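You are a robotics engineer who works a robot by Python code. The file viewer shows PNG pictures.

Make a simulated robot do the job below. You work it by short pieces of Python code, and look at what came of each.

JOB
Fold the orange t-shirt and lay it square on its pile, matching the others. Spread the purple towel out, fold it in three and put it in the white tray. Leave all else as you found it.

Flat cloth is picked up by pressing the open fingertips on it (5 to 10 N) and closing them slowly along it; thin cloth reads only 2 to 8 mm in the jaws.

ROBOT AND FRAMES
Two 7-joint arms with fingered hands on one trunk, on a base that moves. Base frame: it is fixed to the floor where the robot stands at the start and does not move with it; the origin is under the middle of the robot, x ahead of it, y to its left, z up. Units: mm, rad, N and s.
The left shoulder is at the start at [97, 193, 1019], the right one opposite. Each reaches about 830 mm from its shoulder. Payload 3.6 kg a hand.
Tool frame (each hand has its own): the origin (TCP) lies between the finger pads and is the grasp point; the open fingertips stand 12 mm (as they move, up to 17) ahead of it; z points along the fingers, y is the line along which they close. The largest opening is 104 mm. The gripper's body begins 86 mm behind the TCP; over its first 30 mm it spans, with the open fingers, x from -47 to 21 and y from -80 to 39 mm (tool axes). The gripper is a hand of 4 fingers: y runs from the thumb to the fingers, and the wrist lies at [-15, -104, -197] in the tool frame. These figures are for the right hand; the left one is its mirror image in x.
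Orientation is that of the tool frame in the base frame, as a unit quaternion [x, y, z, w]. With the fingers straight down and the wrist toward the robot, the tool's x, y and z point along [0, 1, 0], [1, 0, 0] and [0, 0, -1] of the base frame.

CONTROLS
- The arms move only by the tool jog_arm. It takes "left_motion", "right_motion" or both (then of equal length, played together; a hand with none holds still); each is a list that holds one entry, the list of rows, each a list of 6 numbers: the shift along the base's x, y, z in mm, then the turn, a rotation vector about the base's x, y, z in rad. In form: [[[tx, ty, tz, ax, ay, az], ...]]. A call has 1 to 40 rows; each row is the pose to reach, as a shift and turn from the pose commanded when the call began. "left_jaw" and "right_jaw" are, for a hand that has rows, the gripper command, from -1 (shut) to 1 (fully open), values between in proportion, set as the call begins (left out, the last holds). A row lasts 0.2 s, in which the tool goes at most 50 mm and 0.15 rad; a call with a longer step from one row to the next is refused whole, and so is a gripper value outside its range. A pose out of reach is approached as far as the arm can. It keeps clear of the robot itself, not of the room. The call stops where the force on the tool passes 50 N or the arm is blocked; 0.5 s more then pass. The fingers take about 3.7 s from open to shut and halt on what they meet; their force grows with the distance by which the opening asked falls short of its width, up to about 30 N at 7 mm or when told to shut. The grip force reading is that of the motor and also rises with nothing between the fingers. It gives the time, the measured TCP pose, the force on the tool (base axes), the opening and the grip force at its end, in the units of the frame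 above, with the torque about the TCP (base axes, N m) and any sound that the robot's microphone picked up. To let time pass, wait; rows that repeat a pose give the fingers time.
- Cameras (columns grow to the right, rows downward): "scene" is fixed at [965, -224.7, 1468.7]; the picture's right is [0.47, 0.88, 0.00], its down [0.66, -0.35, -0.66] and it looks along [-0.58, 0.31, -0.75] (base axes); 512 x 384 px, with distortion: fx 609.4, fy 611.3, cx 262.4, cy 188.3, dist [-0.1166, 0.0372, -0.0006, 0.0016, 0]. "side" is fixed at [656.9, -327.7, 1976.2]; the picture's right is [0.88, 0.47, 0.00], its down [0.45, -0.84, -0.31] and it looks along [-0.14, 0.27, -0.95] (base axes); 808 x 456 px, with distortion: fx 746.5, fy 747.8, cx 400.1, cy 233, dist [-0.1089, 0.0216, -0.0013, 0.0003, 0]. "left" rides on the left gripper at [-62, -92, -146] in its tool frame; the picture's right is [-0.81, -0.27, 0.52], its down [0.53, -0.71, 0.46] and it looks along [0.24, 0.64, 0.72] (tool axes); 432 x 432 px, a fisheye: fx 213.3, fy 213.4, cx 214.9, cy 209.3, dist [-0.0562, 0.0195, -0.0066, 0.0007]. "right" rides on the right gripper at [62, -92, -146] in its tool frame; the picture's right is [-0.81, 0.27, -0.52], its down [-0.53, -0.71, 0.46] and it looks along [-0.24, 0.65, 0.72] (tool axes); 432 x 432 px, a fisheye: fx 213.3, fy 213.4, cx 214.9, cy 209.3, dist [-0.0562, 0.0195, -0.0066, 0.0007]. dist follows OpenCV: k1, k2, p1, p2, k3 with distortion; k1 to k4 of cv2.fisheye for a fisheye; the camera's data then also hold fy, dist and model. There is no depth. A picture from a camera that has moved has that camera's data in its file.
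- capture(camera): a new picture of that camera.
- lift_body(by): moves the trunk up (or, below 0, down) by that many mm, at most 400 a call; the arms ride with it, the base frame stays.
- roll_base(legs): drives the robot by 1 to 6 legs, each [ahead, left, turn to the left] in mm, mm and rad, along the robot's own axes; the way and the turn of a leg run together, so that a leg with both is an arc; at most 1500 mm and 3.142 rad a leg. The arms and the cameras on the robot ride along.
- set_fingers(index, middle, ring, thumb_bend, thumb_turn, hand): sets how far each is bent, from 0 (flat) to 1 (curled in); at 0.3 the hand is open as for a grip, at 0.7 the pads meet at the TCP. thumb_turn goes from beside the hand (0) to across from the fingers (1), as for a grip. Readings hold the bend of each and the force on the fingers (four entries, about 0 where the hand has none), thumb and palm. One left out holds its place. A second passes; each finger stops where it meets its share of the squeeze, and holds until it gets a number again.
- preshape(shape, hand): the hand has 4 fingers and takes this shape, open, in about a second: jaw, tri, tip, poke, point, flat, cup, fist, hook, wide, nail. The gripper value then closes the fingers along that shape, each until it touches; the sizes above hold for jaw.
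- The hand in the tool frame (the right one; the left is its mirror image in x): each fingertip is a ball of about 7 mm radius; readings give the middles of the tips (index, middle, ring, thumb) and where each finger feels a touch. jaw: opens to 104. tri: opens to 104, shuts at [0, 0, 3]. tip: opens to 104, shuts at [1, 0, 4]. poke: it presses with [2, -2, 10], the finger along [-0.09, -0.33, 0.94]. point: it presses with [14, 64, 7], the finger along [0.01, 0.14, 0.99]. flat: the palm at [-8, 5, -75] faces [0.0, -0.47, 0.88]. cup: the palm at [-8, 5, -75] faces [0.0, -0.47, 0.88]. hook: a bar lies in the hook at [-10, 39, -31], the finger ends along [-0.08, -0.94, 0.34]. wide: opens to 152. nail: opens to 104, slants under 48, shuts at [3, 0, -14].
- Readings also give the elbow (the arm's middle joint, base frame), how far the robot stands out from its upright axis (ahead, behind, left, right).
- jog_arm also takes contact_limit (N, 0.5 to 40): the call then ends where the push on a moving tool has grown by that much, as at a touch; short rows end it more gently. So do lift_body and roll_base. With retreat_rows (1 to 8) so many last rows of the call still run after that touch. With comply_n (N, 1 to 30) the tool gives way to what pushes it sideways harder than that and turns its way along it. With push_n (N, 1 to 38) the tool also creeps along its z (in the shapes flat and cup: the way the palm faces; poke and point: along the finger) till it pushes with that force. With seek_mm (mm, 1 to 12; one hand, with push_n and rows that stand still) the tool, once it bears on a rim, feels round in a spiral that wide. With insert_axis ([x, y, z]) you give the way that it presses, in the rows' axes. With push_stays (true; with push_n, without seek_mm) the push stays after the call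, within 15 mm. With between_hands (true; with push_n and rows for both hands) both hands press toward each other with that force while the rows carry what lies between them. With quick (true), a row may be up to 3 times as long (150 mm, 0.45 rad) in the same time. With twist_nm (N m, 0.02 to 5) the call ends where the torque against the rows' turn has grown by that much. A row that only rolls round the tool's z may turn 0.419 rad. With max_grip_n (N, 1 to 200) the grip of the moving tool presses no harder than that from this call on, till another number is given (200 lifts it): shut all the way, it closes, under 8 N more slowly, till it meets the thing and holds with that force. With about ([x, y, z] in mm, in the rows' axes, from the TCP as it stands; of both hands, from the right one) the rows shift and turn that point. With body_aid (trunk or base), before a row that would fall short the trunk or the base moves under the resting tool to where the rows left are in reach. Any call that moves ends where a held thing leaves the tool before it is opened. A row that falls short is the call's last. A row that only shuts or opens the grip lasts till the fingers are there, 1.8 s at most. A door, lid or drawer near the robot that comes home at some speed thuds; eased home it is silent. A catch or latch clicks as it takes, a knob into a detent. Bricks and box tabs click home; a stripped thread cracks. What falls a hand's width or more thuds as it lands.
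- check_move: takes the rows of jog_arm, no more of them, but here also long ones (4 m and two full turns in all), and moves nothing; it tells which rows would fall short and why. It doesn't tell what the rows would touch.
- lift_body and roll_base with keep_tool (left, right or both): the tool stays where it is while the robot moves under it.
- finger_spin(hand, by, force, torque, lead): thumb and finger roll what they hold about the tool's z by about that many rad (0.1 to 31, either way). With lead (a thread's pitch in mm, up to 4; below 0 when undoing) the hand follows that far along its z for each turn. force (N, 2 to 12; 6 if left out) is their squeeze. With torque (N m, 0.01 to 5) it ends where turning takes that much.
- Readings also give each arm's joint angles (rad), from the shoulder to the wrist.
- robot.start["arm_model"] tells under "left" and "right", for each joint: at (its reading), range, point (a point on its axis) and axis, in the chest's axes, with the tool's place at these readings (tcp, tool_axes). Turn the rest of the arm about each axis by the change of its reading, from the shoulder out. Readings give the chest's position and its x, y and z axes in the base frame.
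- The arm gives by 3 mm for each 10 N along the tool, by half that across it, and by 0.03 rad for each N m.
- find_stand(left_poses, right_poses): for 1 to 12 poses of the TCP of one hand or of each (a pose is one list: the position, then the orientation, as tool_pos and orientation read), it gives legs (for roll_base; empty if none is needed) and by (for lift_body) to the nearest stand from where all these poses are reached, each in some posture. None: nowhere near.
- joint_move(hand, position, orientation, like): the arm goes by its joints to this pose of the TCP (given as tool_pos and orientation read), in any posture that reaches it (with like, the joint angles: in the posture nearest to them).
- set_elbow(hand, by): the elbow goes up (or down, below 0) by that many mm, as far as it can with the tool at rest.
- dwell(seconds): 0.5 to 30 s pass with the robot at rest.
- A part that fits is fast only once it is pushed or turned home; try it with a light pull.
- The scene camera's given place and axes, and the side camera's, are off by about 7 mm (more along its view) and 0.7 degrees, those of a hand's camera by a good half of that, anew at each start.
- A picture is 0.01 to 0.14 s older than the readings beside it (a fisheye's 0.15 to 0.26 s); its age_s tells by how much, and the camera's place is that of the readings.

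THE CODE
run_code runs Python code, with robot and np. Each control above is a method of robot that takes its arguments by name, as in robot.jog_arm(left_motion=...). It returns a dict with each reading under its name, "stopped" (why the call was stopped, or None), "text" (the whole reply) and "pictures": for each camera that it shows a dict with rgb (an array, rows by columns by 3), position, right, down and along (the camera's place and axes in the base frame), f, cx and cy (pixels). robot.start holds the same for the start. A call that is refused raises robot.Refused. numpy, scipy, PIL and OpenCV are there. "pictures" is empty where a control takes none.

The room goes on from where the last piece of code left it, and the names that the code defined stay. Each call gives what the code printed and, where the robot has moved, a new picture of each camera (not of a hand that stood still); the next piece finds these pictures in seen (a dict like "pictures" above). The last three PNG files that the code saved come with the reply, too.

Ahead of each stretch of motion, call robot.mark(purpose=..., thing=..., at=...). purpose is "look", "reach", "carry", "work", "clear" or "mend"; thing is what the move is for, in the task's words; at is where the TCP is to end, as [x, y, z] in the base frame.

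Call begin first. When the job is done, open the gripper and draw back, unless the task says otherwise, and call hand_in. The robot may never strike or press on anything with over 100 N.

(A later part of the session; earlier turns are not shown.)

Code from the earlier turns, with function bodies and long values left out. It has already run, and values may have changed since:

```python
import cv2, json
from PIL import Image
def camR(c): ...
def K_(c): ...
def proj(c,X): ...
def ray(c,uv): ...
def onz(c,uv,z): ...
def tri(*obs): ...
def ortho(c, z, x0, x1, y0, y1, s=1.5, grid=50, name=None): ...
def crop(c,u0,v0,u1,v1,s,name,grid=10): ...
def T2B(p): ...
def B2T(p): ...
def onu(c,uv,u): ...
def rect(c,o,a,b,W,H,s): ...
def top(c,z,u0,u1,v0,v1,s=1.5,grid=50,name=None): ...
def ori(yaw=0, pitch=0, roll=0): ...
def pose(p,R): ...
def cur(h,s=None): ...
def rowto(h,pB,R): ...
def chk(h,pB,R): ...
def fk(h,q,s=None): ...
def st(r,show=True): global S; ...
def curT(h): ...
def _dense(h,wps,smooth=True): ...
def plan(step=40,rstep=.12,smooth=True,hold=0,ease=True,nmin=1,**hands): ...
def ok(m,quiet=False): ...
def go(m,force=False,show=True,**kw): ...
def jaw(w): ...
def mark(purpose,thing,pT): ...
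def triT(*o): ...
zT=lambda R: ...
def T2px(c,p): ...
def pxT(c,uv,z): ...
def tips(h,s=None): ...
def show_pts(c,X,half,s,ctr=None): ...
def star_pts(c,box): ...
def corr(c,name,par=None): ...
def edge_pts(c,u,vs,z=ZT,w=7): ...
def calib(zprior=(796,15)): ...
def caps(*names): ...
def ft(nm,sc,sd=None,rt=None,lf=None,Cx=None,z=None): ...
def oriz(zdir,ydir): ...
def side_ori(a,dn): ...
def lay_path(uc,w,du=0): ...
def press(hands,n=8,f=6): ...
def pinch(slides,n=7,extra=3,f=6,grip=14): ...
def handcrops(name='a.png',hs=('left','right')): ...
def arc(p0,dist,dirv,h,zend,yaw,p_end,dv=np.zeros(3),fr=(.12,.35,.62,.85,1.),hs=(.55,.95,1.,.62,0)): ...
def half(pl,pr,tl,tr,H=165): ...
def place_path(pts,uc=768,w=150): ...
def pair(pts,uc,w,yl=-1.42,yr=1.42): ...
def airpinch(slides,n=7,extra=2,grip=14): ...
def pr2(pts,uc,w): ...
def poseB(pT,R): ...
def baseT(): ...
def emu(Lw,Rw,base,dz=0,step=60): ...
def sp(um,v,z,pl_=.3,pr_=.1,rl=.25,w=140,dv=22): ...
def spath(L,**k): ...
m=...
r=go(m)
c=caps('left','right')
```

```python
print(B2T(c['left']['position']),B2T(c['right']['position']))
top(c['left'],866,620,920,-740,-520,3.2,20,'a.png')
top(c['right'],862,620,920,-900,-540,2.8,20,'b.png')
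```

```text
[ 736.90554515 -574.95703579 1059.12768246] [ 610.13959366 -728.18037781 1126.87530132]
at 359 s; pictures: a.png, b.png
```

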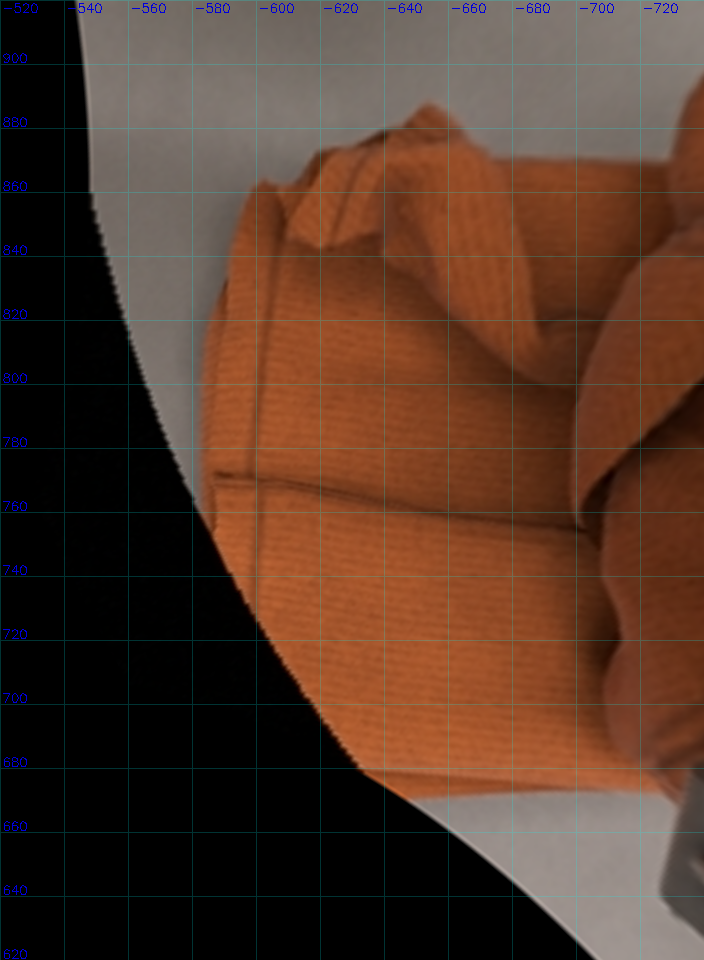

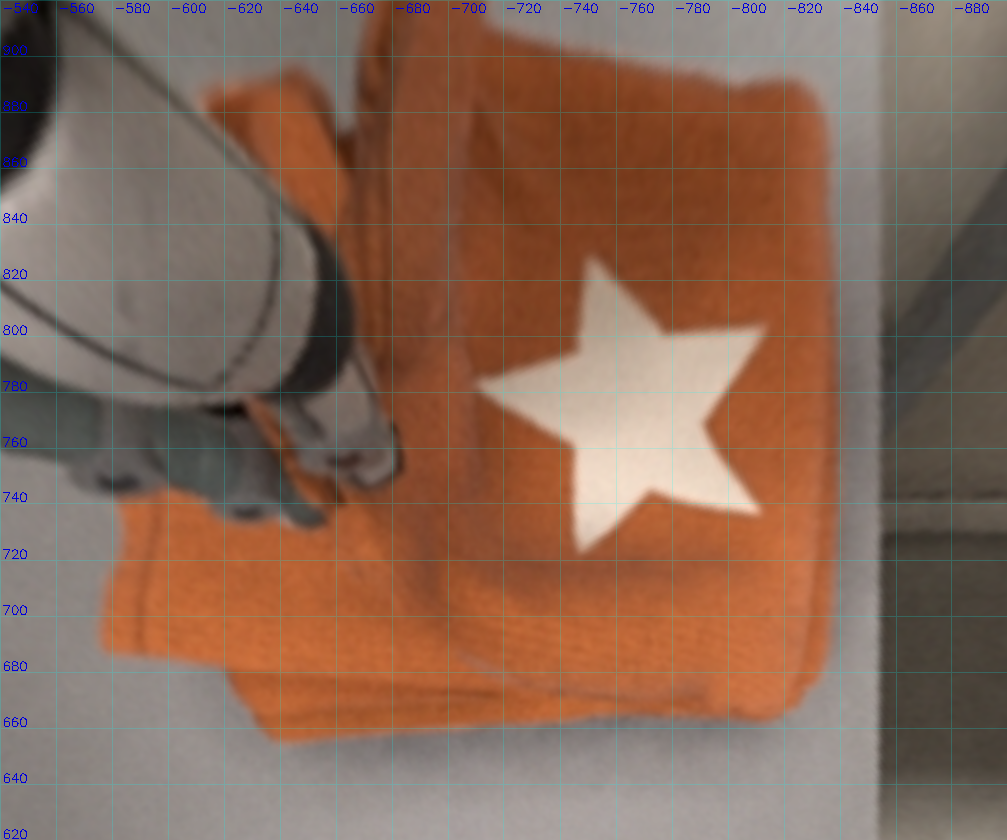

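```python
mark('mend','orange t-shirt',(760,-912,1078))
m=spath([(765,-755,1040,.4,-.2,.2),(762,-835,1085,.42,-.1,.25),(756,-912,1078,.48,-.05,.3)],step=28); r=go(m)
c=caps('left','right')
top(c['right'],868,620,920,-900,-480,2.6,20,'a.png')
crop(c['right'],90,130,250,300,6,'b.png')
```

```text
left T [ 826.6 -922.9 1078.1] F [-0.1  0.3 -0.3] w 0.0 g 13.9 ff [0.1, 0.0, 0.1, 0.0, 0.0, 0.0]
right T [ 686.4 -902.4 1077.5] F [ 0.1  0.2 -0.7] w 0.0 g 13.7 ff [0.0, 0.0, 0.0, 0.0, 0.0, 0.0]
t 361.8 base [295.3, -632.2, 0.133] chest [353.2, -626.5, 1149.2] [-371.0, 165.0]
at 362 s; pictures: scene, right, left, side, a.png, b.png
```

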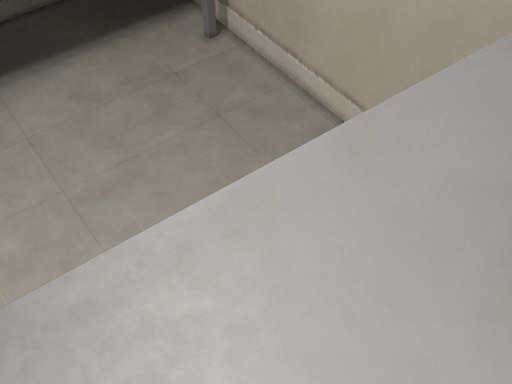

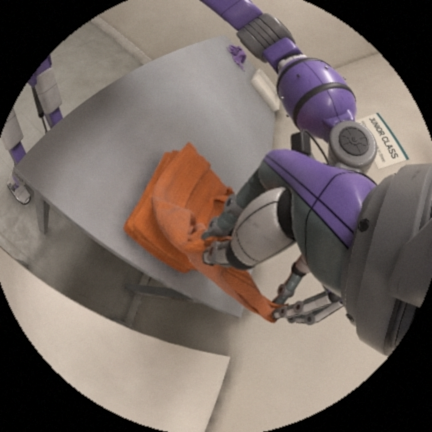

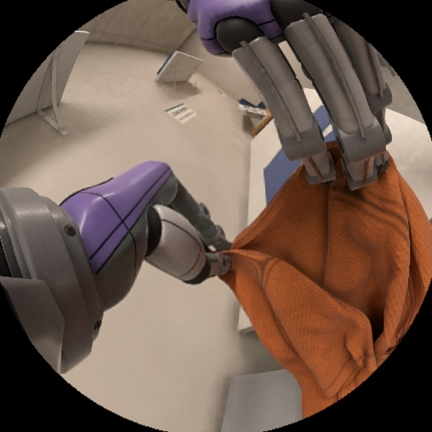

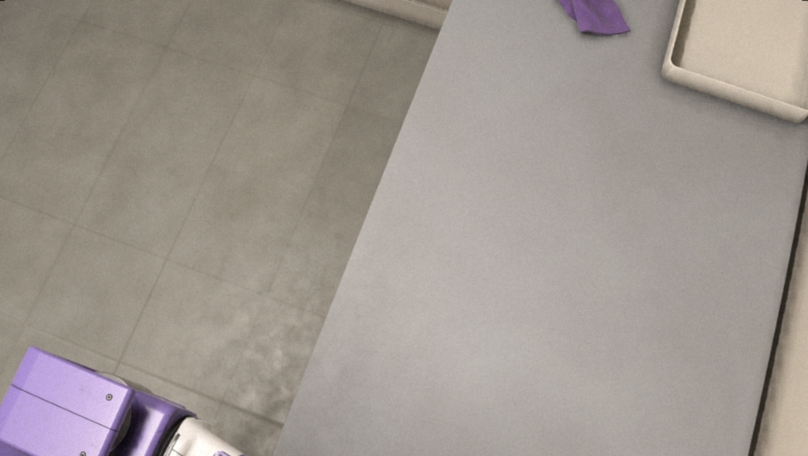

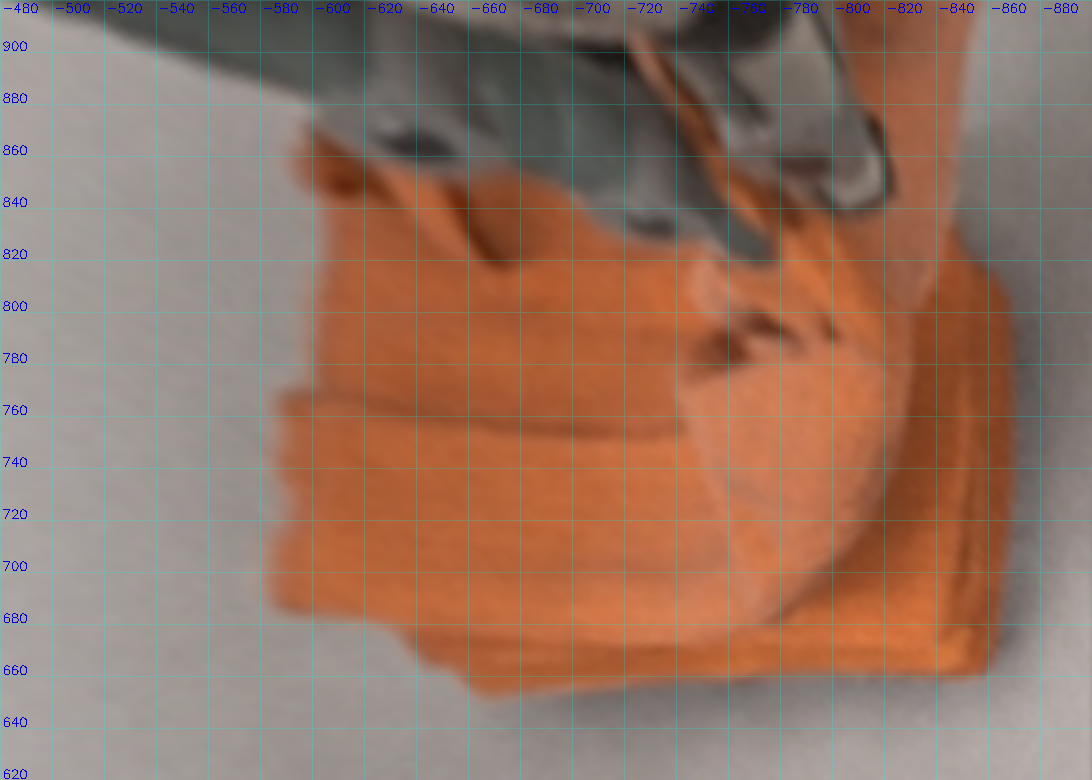

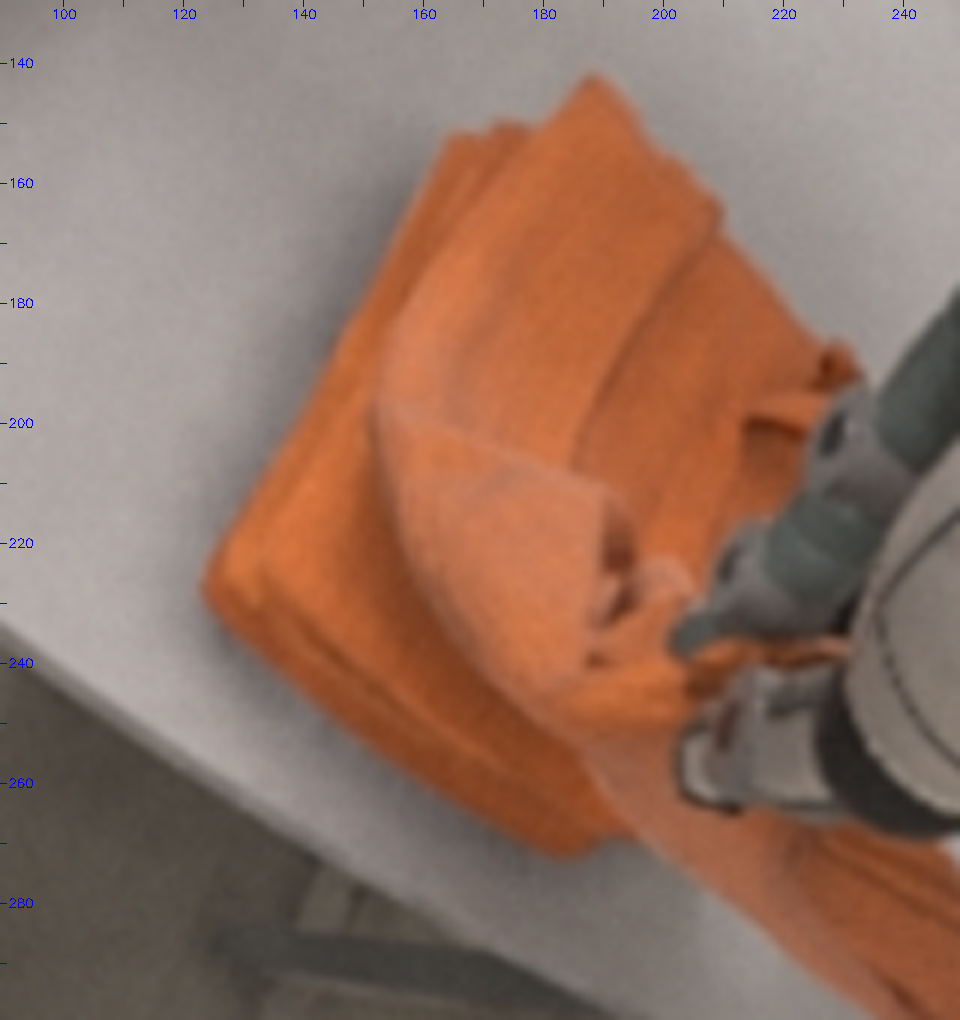

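```python
mark('work','orange t-shirt',(764,-705,978))
m=spath([(752,-936,1078,.5,-.05,.3)],step=12); r=go(m,show=False)
m=spath([(760,-885,1088,.45,-.05,.27),(764,-838,1096,.42,-.1,.24),(765,-785,1066,.4,-.15,.2),(765,-740,1022,.4,-.22,.18),(764,-708,975,.42,-.3,.16)],step=22); r=go(m)
c=caps('left','right')
top(c['left'],868,620,920,-740,-540,3.2,20,'a.png')
top(c['right'],880,620,920,-900,-540,2.8,20,'b.png')
Image.fromarray(np.hstack([cv2.resize(c[h]['rgb'],None,fx=1.8,fy=1.8,interpolation=cv2.INTER_CUBIC) for h in ('left','right')])).save('c.png')
```

```text
left T [ 833.9 -719.5  974.8] F [ 0.2  0.1 -0.1] w 0.0 g 13.9 ff [0.0, 0.0, 0.0, 0.0, 0.0, 0.0]
right T [ 694.5 -696.4  974.9] F [-0.2  0.4 -0.3] w 0.0 g 14.2 ff [0.0, 0.1, 0.0, 0.0, 0.1, 0.0]
t 366.8 base [295.3, -632.2, 0.133] chest [353.4, -626.8, 1147.8] [-371.0, 165.0]
at 367 s; pictures: scene, right, left, side, a.png, b.png, c.png
```

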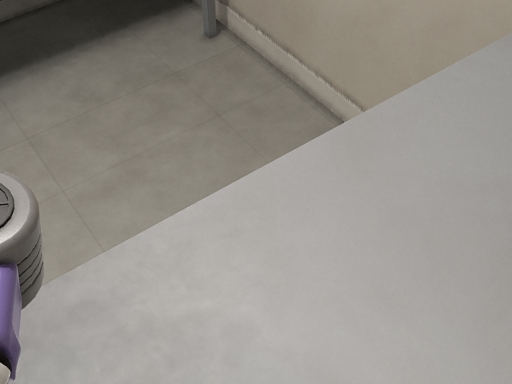

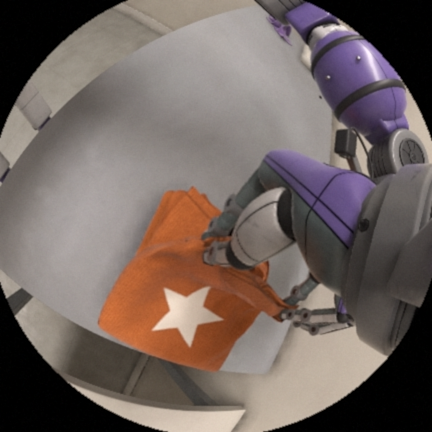

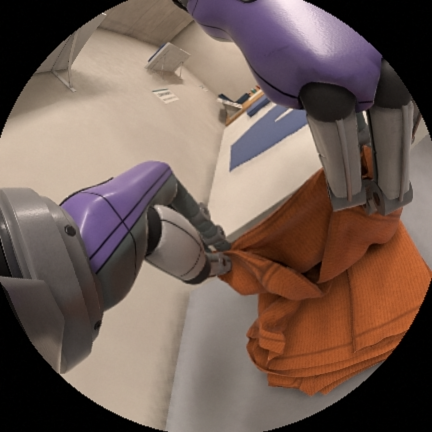

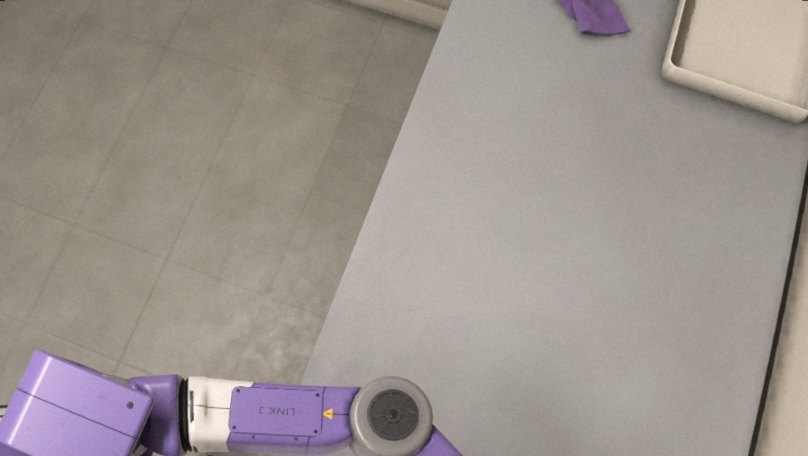

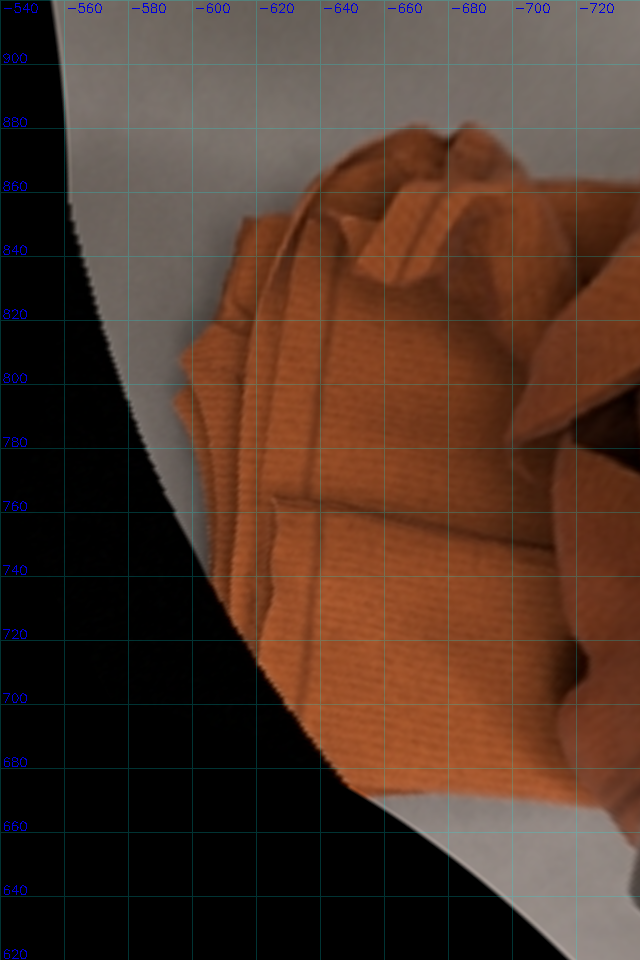

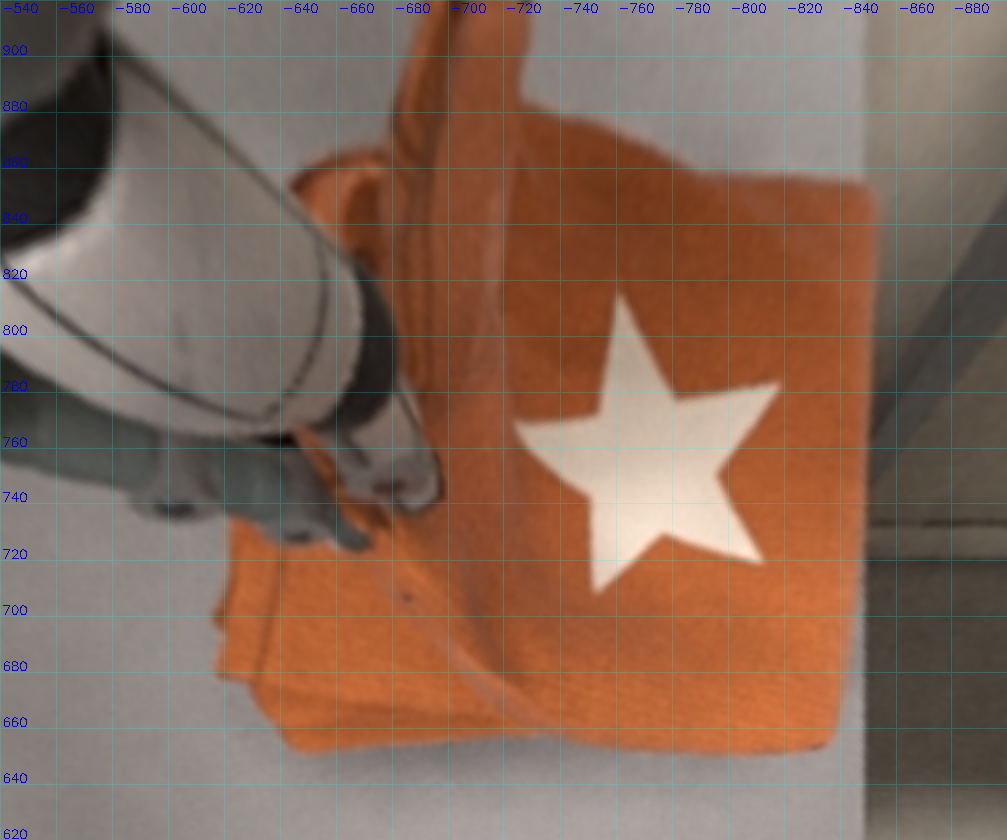

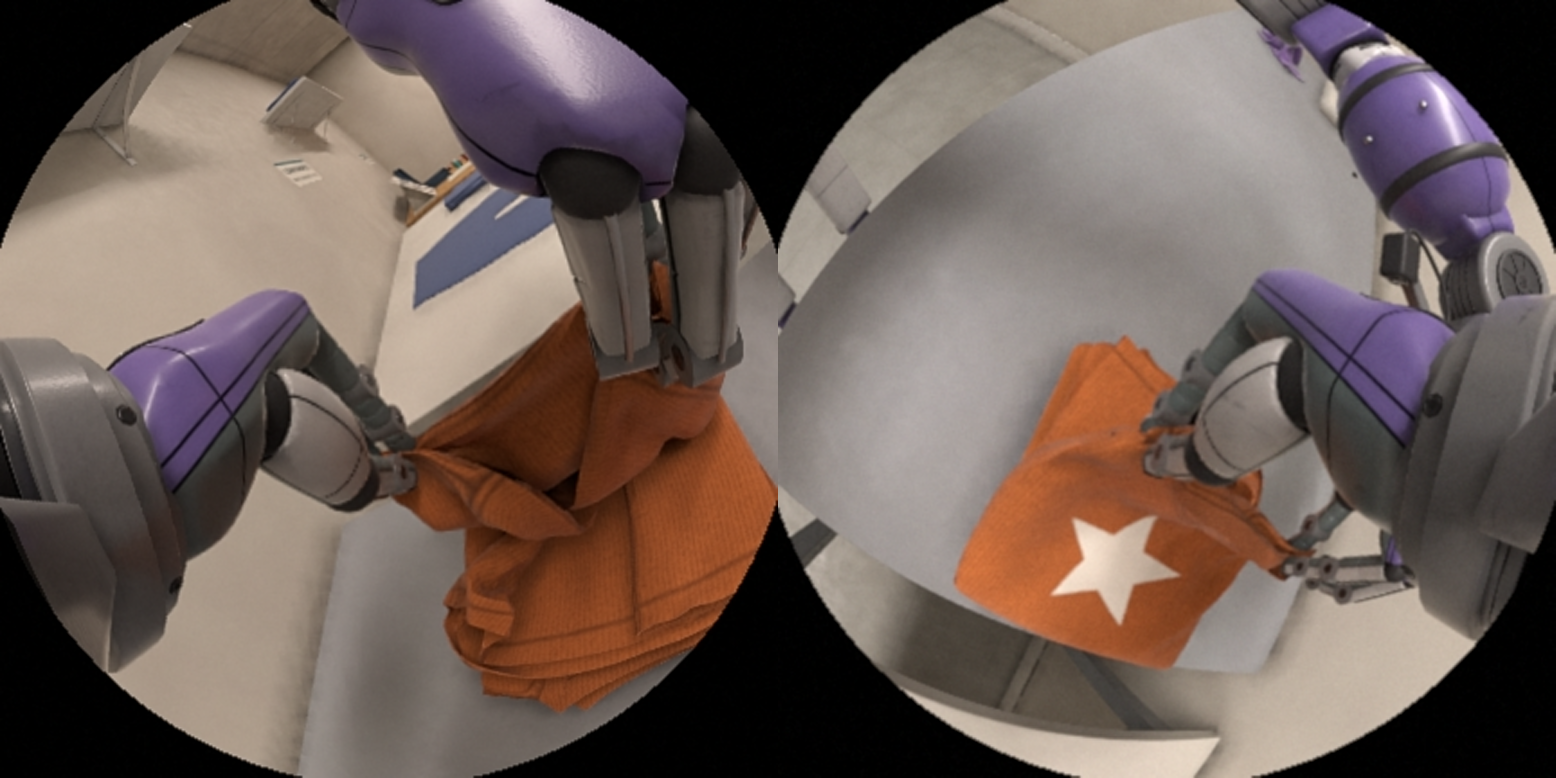

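```python
mark('work','orange t-shirt',(768,-660,906))
m=spath([(767,-680,940,.45,-.38,.12,142,18),(768,-660,908,.5,-.45,.1,143,16)],step=16); r=go(m)
c=caps('left','right')
top(c['left'],885,620,920,-760,-540,3.2,20,'a.png')
top(c['right'],888,620,920,-900,-540,2.8,20,'b.png')
Image.fromarray(np.hstack([cv2.resize(c[h]['rgb'],None,fx=1.8,fy=1.8,interpolation=cv2.INTER_CUBIC) for h in ('left','right')])).save('c.png')
```

```text
left T [ 839.7 -667.4  908.5] F [-0.2  0.1  0.2] w 0.0 g 14.3 ff [0.1, 0.0, 0.1, 0.0, 0.0, 0.1]
right T [ 696.5 -652.3  908.4] F [-0.1  0.  -0.4] w 0.0 g 13.5 ff [0.1, 0.1, 0.1, 0.0, 0.1, 0.0]
t 368.9 base [295.3, -632.2, 0.133] chest [353.3, -626.7, 1147.9] [-371.0, 165.0]
at 369 s; pictures: scene, right, left, side, a.png, b.png, c.png
```

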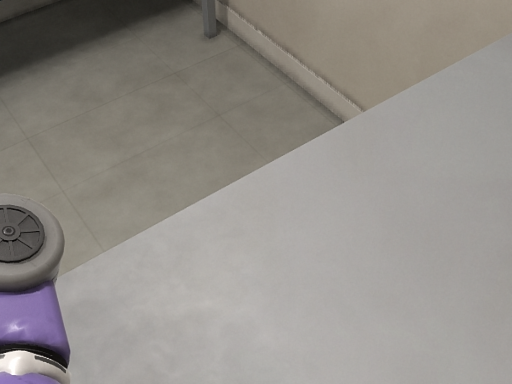

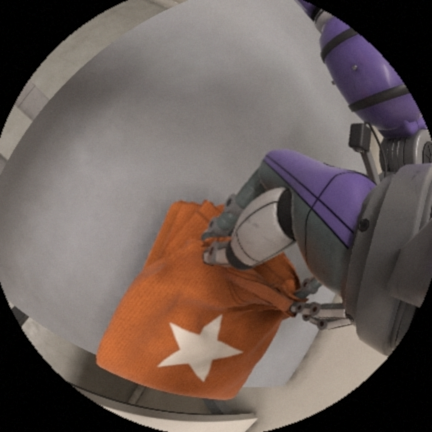

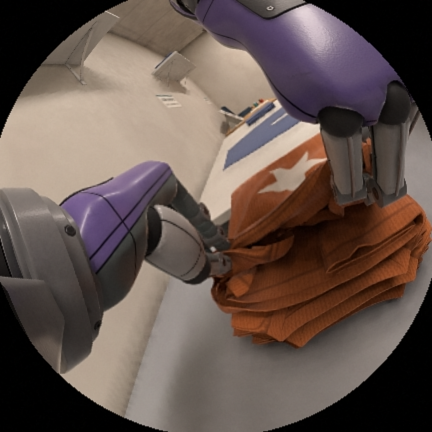

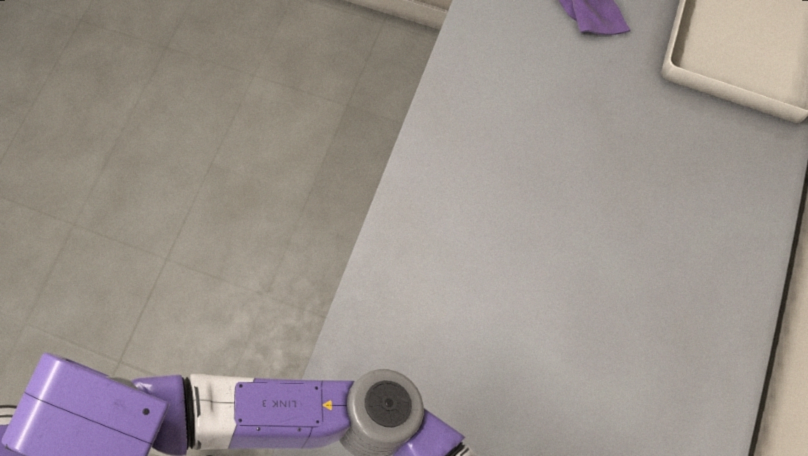

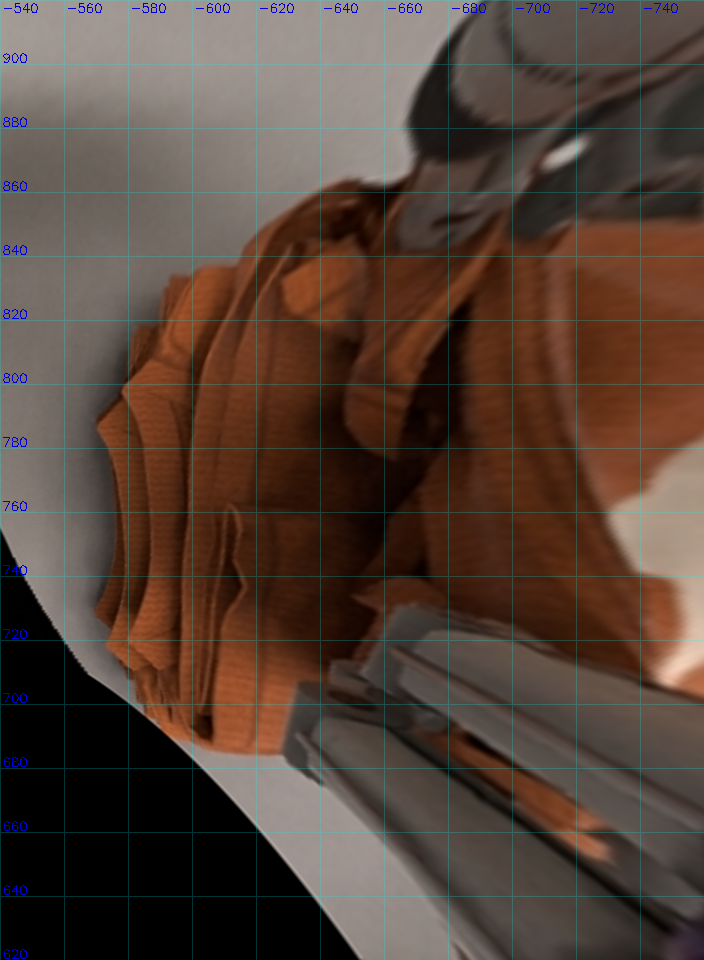

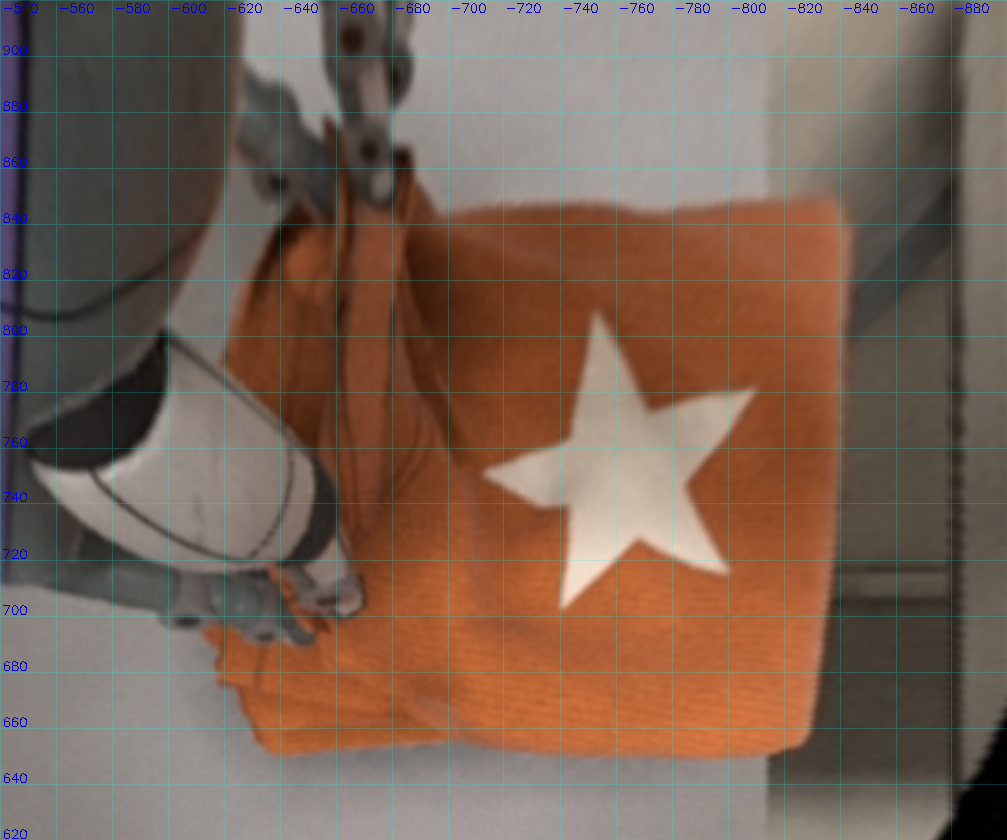

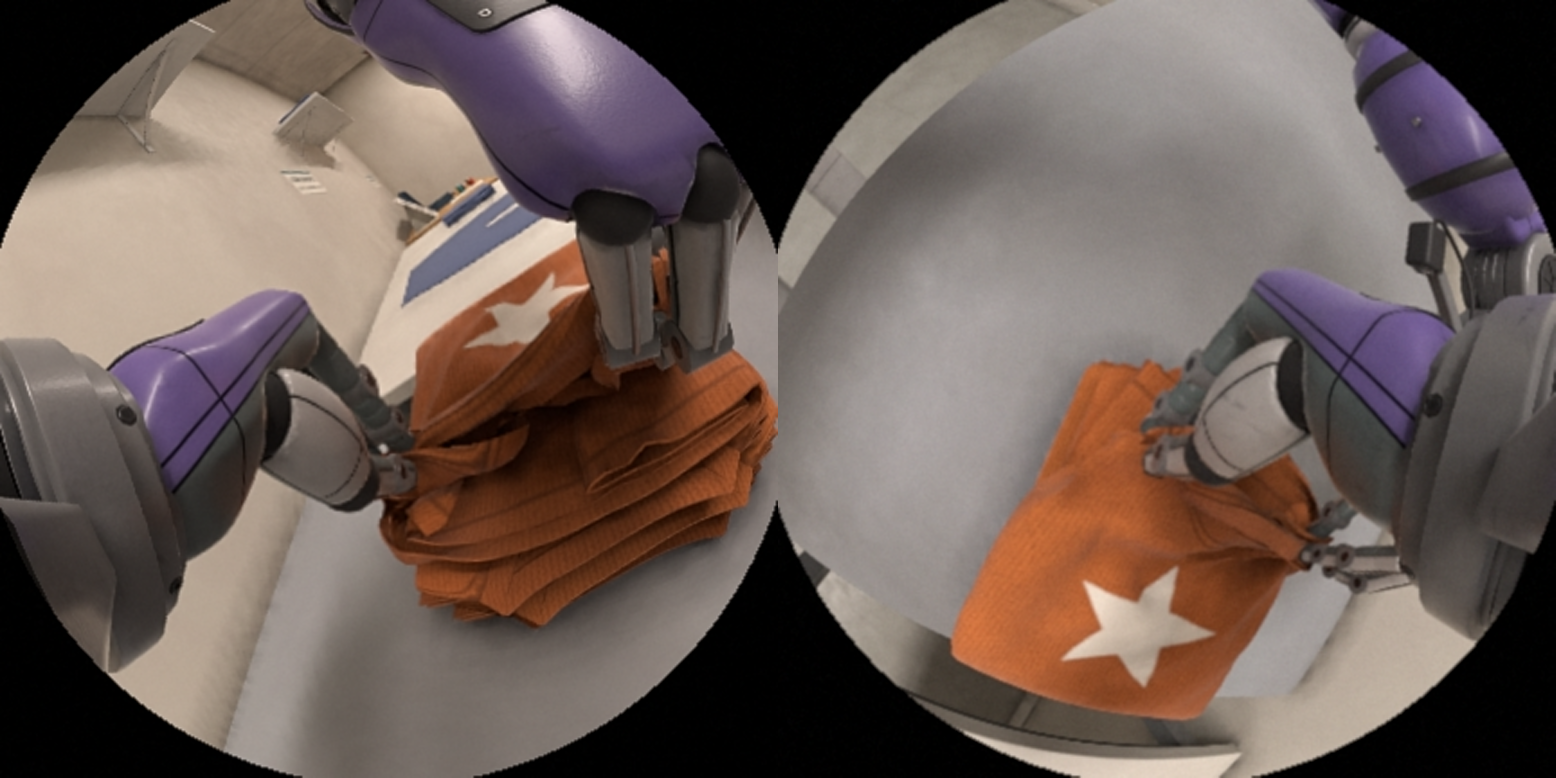

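```python
mark('work','orange t-shirt',(775,-646,900))
m=spath([(775,-646,902,.5,-.45,.1,144,4)],step=10); r=go(m)
c=caps('left','right')
top(c['right'],884,620,920,-900,-540,2.8,20,'b.png')
Image.fromarray(np.hstack([cv2.resize(c[h]['rgb'],None,fx=1.8,fy=1.8,interpolation=cv2.INTER_CUBIC) for h in ('left','right')])).save('c.png')
```

```text
left T [ 846.6 -648.5  901.6] F [-0.6 -0.3  0.1] w 0.0 g 14.1 ff [0.0, 0.1, 0.0, 0.1, 0.0, 0.0]
right T [ 702.4 -643.9  902.1] F [-0.1  0.4 -0.4] w 0.0 g 14.4 ff [0.0, 0.0, 0.0, 0.0, 0.0, 0.0]
t 370.3 base [295.2, -632.2, 0.133] chest [353.3, -626.7, 1147.5] [-371.0, 165.0]
at 370 s; pictures: scene, right, left, side, b.png, c.png
```

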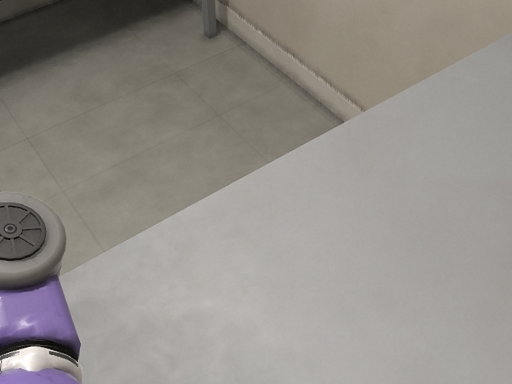

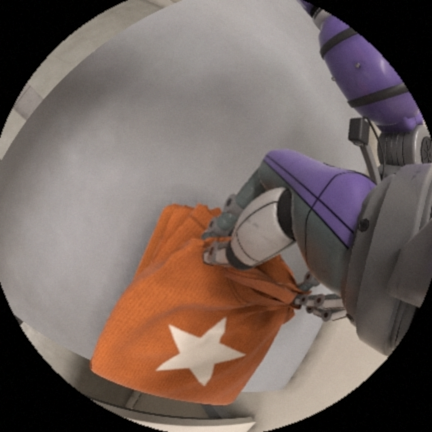

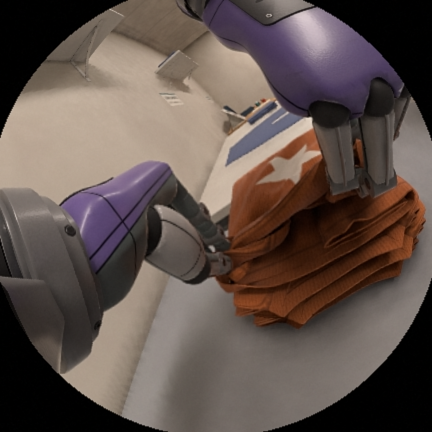

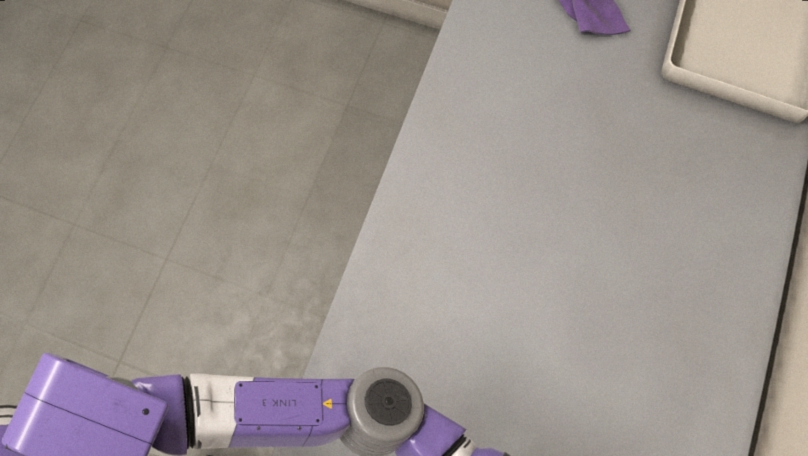

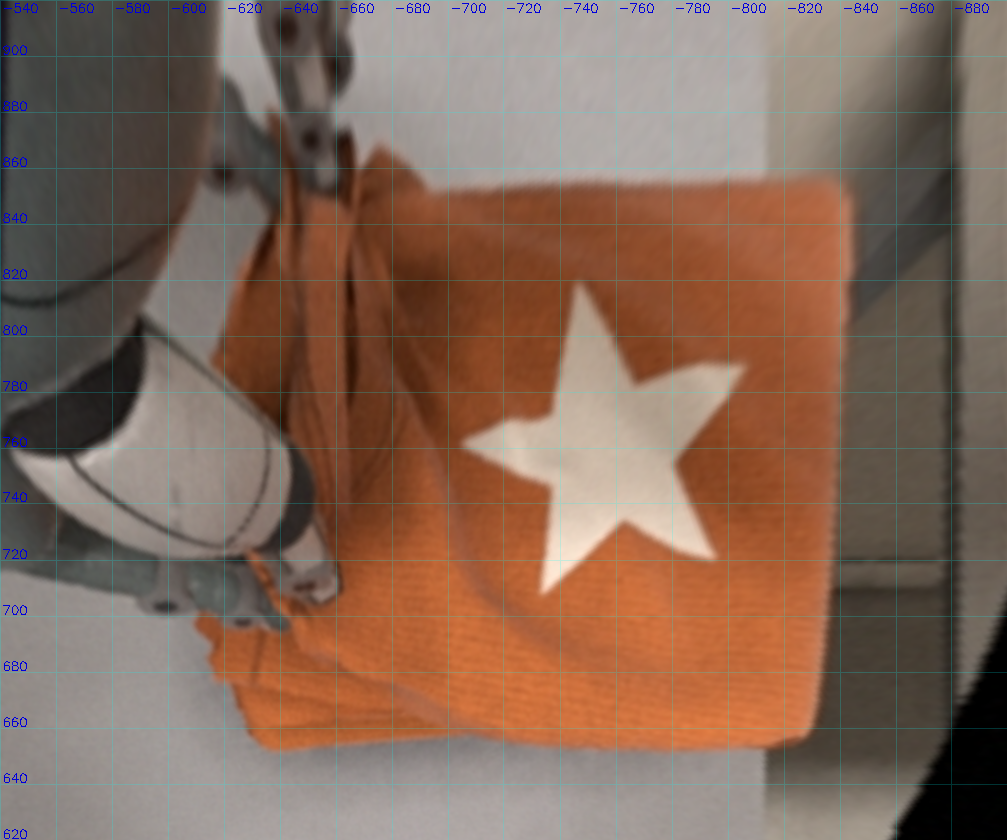

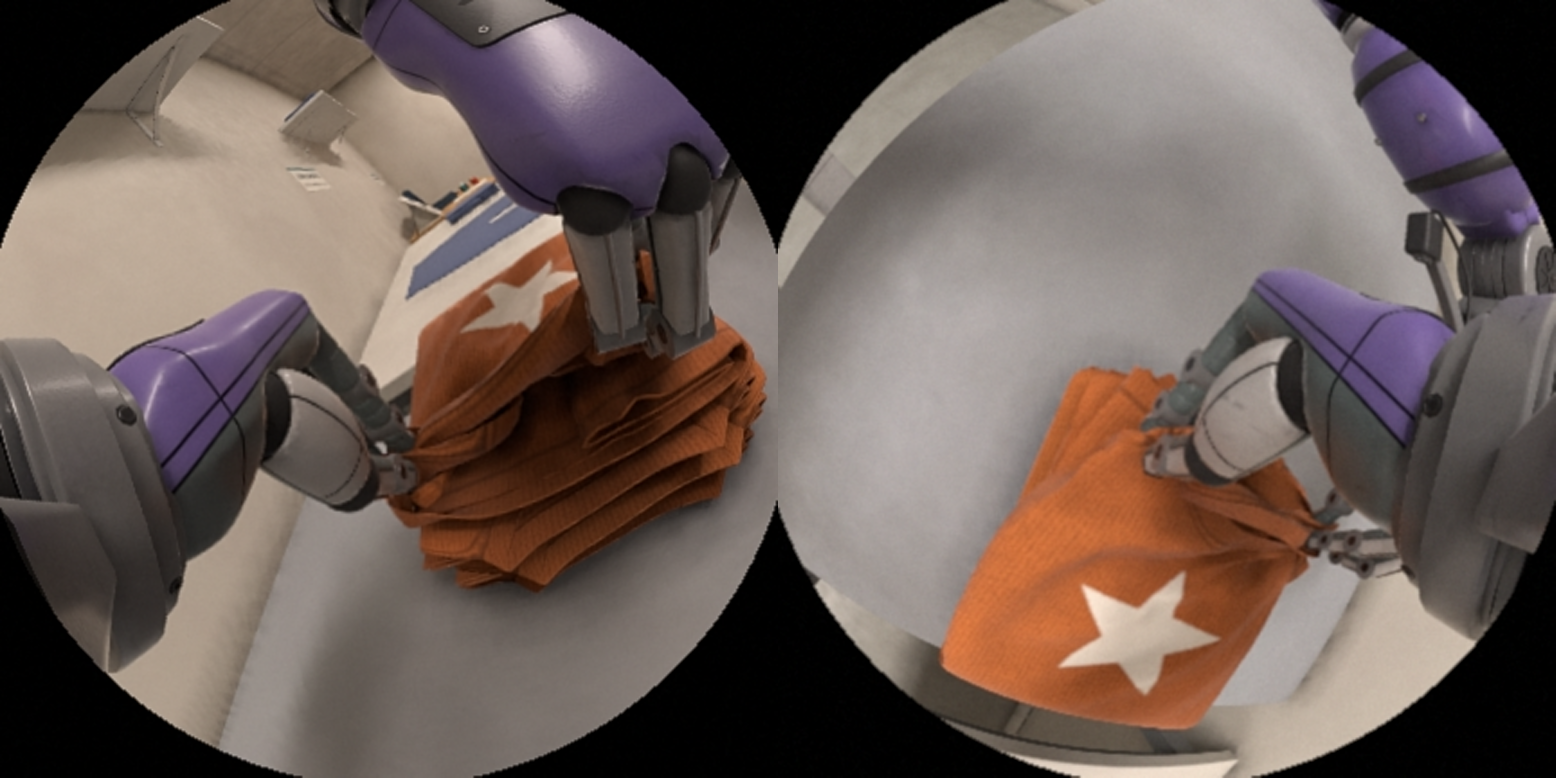

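```python
mark('clear','orange t-shirt',(770,-560,1010))
pl,Rl=curT('left'); pr,Rr=curT('right')
m=plan(step=4,hold=2,left=[(pl+[0,12,3],Rl)],right=[(pr+[0,12,3],Rr)]); r=go(m,left_jaw=jaw(30),right_jaw=jaw(30))
pl,Rl=curT('left'); pr,Rr=curT('right')
m=plan(step=35,left=[(pl+[0,28,35],Rl),((820,-520,1030),ori(-1.3,.2,0))],right=[(pr+[-3,28,35],Rr),((620,-640,1000),ori(1.1,-.1,0))])
r=go(m,left_jaw=jaw(40),right_jaw=jaw(40))
c=caps('left','right')
top(c['right'],884,620,920,-900,-540,2.8,20,'a.png')
top(c['left'],884,620,920,-900,-540,2.8,20,'b.png')
Image.fromarray(np.hstack([cv2.resize(c[h]['rgb'],None,fx=1.8,fy=1.8,interpolation=cv2.INTER_CUBIC) for h in ('left','right')])).save('c.png')
```

```text
left T [ 846.7 -636.1  904.2] F [ 0.2 -0.1 -0.3] w 29.2 g 0.0 ff [0.0, 0.0, 0.0, 0.1, 0.0, 0.0]
right T [ 702.8 -631.8  904.7] F [-0.6  0.2 -0.4] w 30.6 g 0.0 ff [0.0, 0.1, 0.0, 0.0, 0.1, 0.0]
t 372.1 base [295.3, -632.2, 0.133] chest [353.4, -626.6, 1147.5] [-371.0, 165.0]
left T [ 819.8 -519.6 1030.1] F [ 0.1  0.1 -0.2] w 38.6 g 0.0 ff [0.0, 0.0, 0.1, 0.1, 0.0, 0.1]
right T [ 619.9 -640.  1000.5] F [-0.4  0.4 -0.2] w 39.0 g 0.0 ff [0.1, 0.0, 0.0, 0.0, 0.0, 0.0]
t 374.3 base [295.3, -632.2, 0.133] chest [353.3, -626.5, 1147.9] [-371.0, 165.0]
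at 374 s; pictures: scene, right, left, side, a.png, b.png, c.png
```

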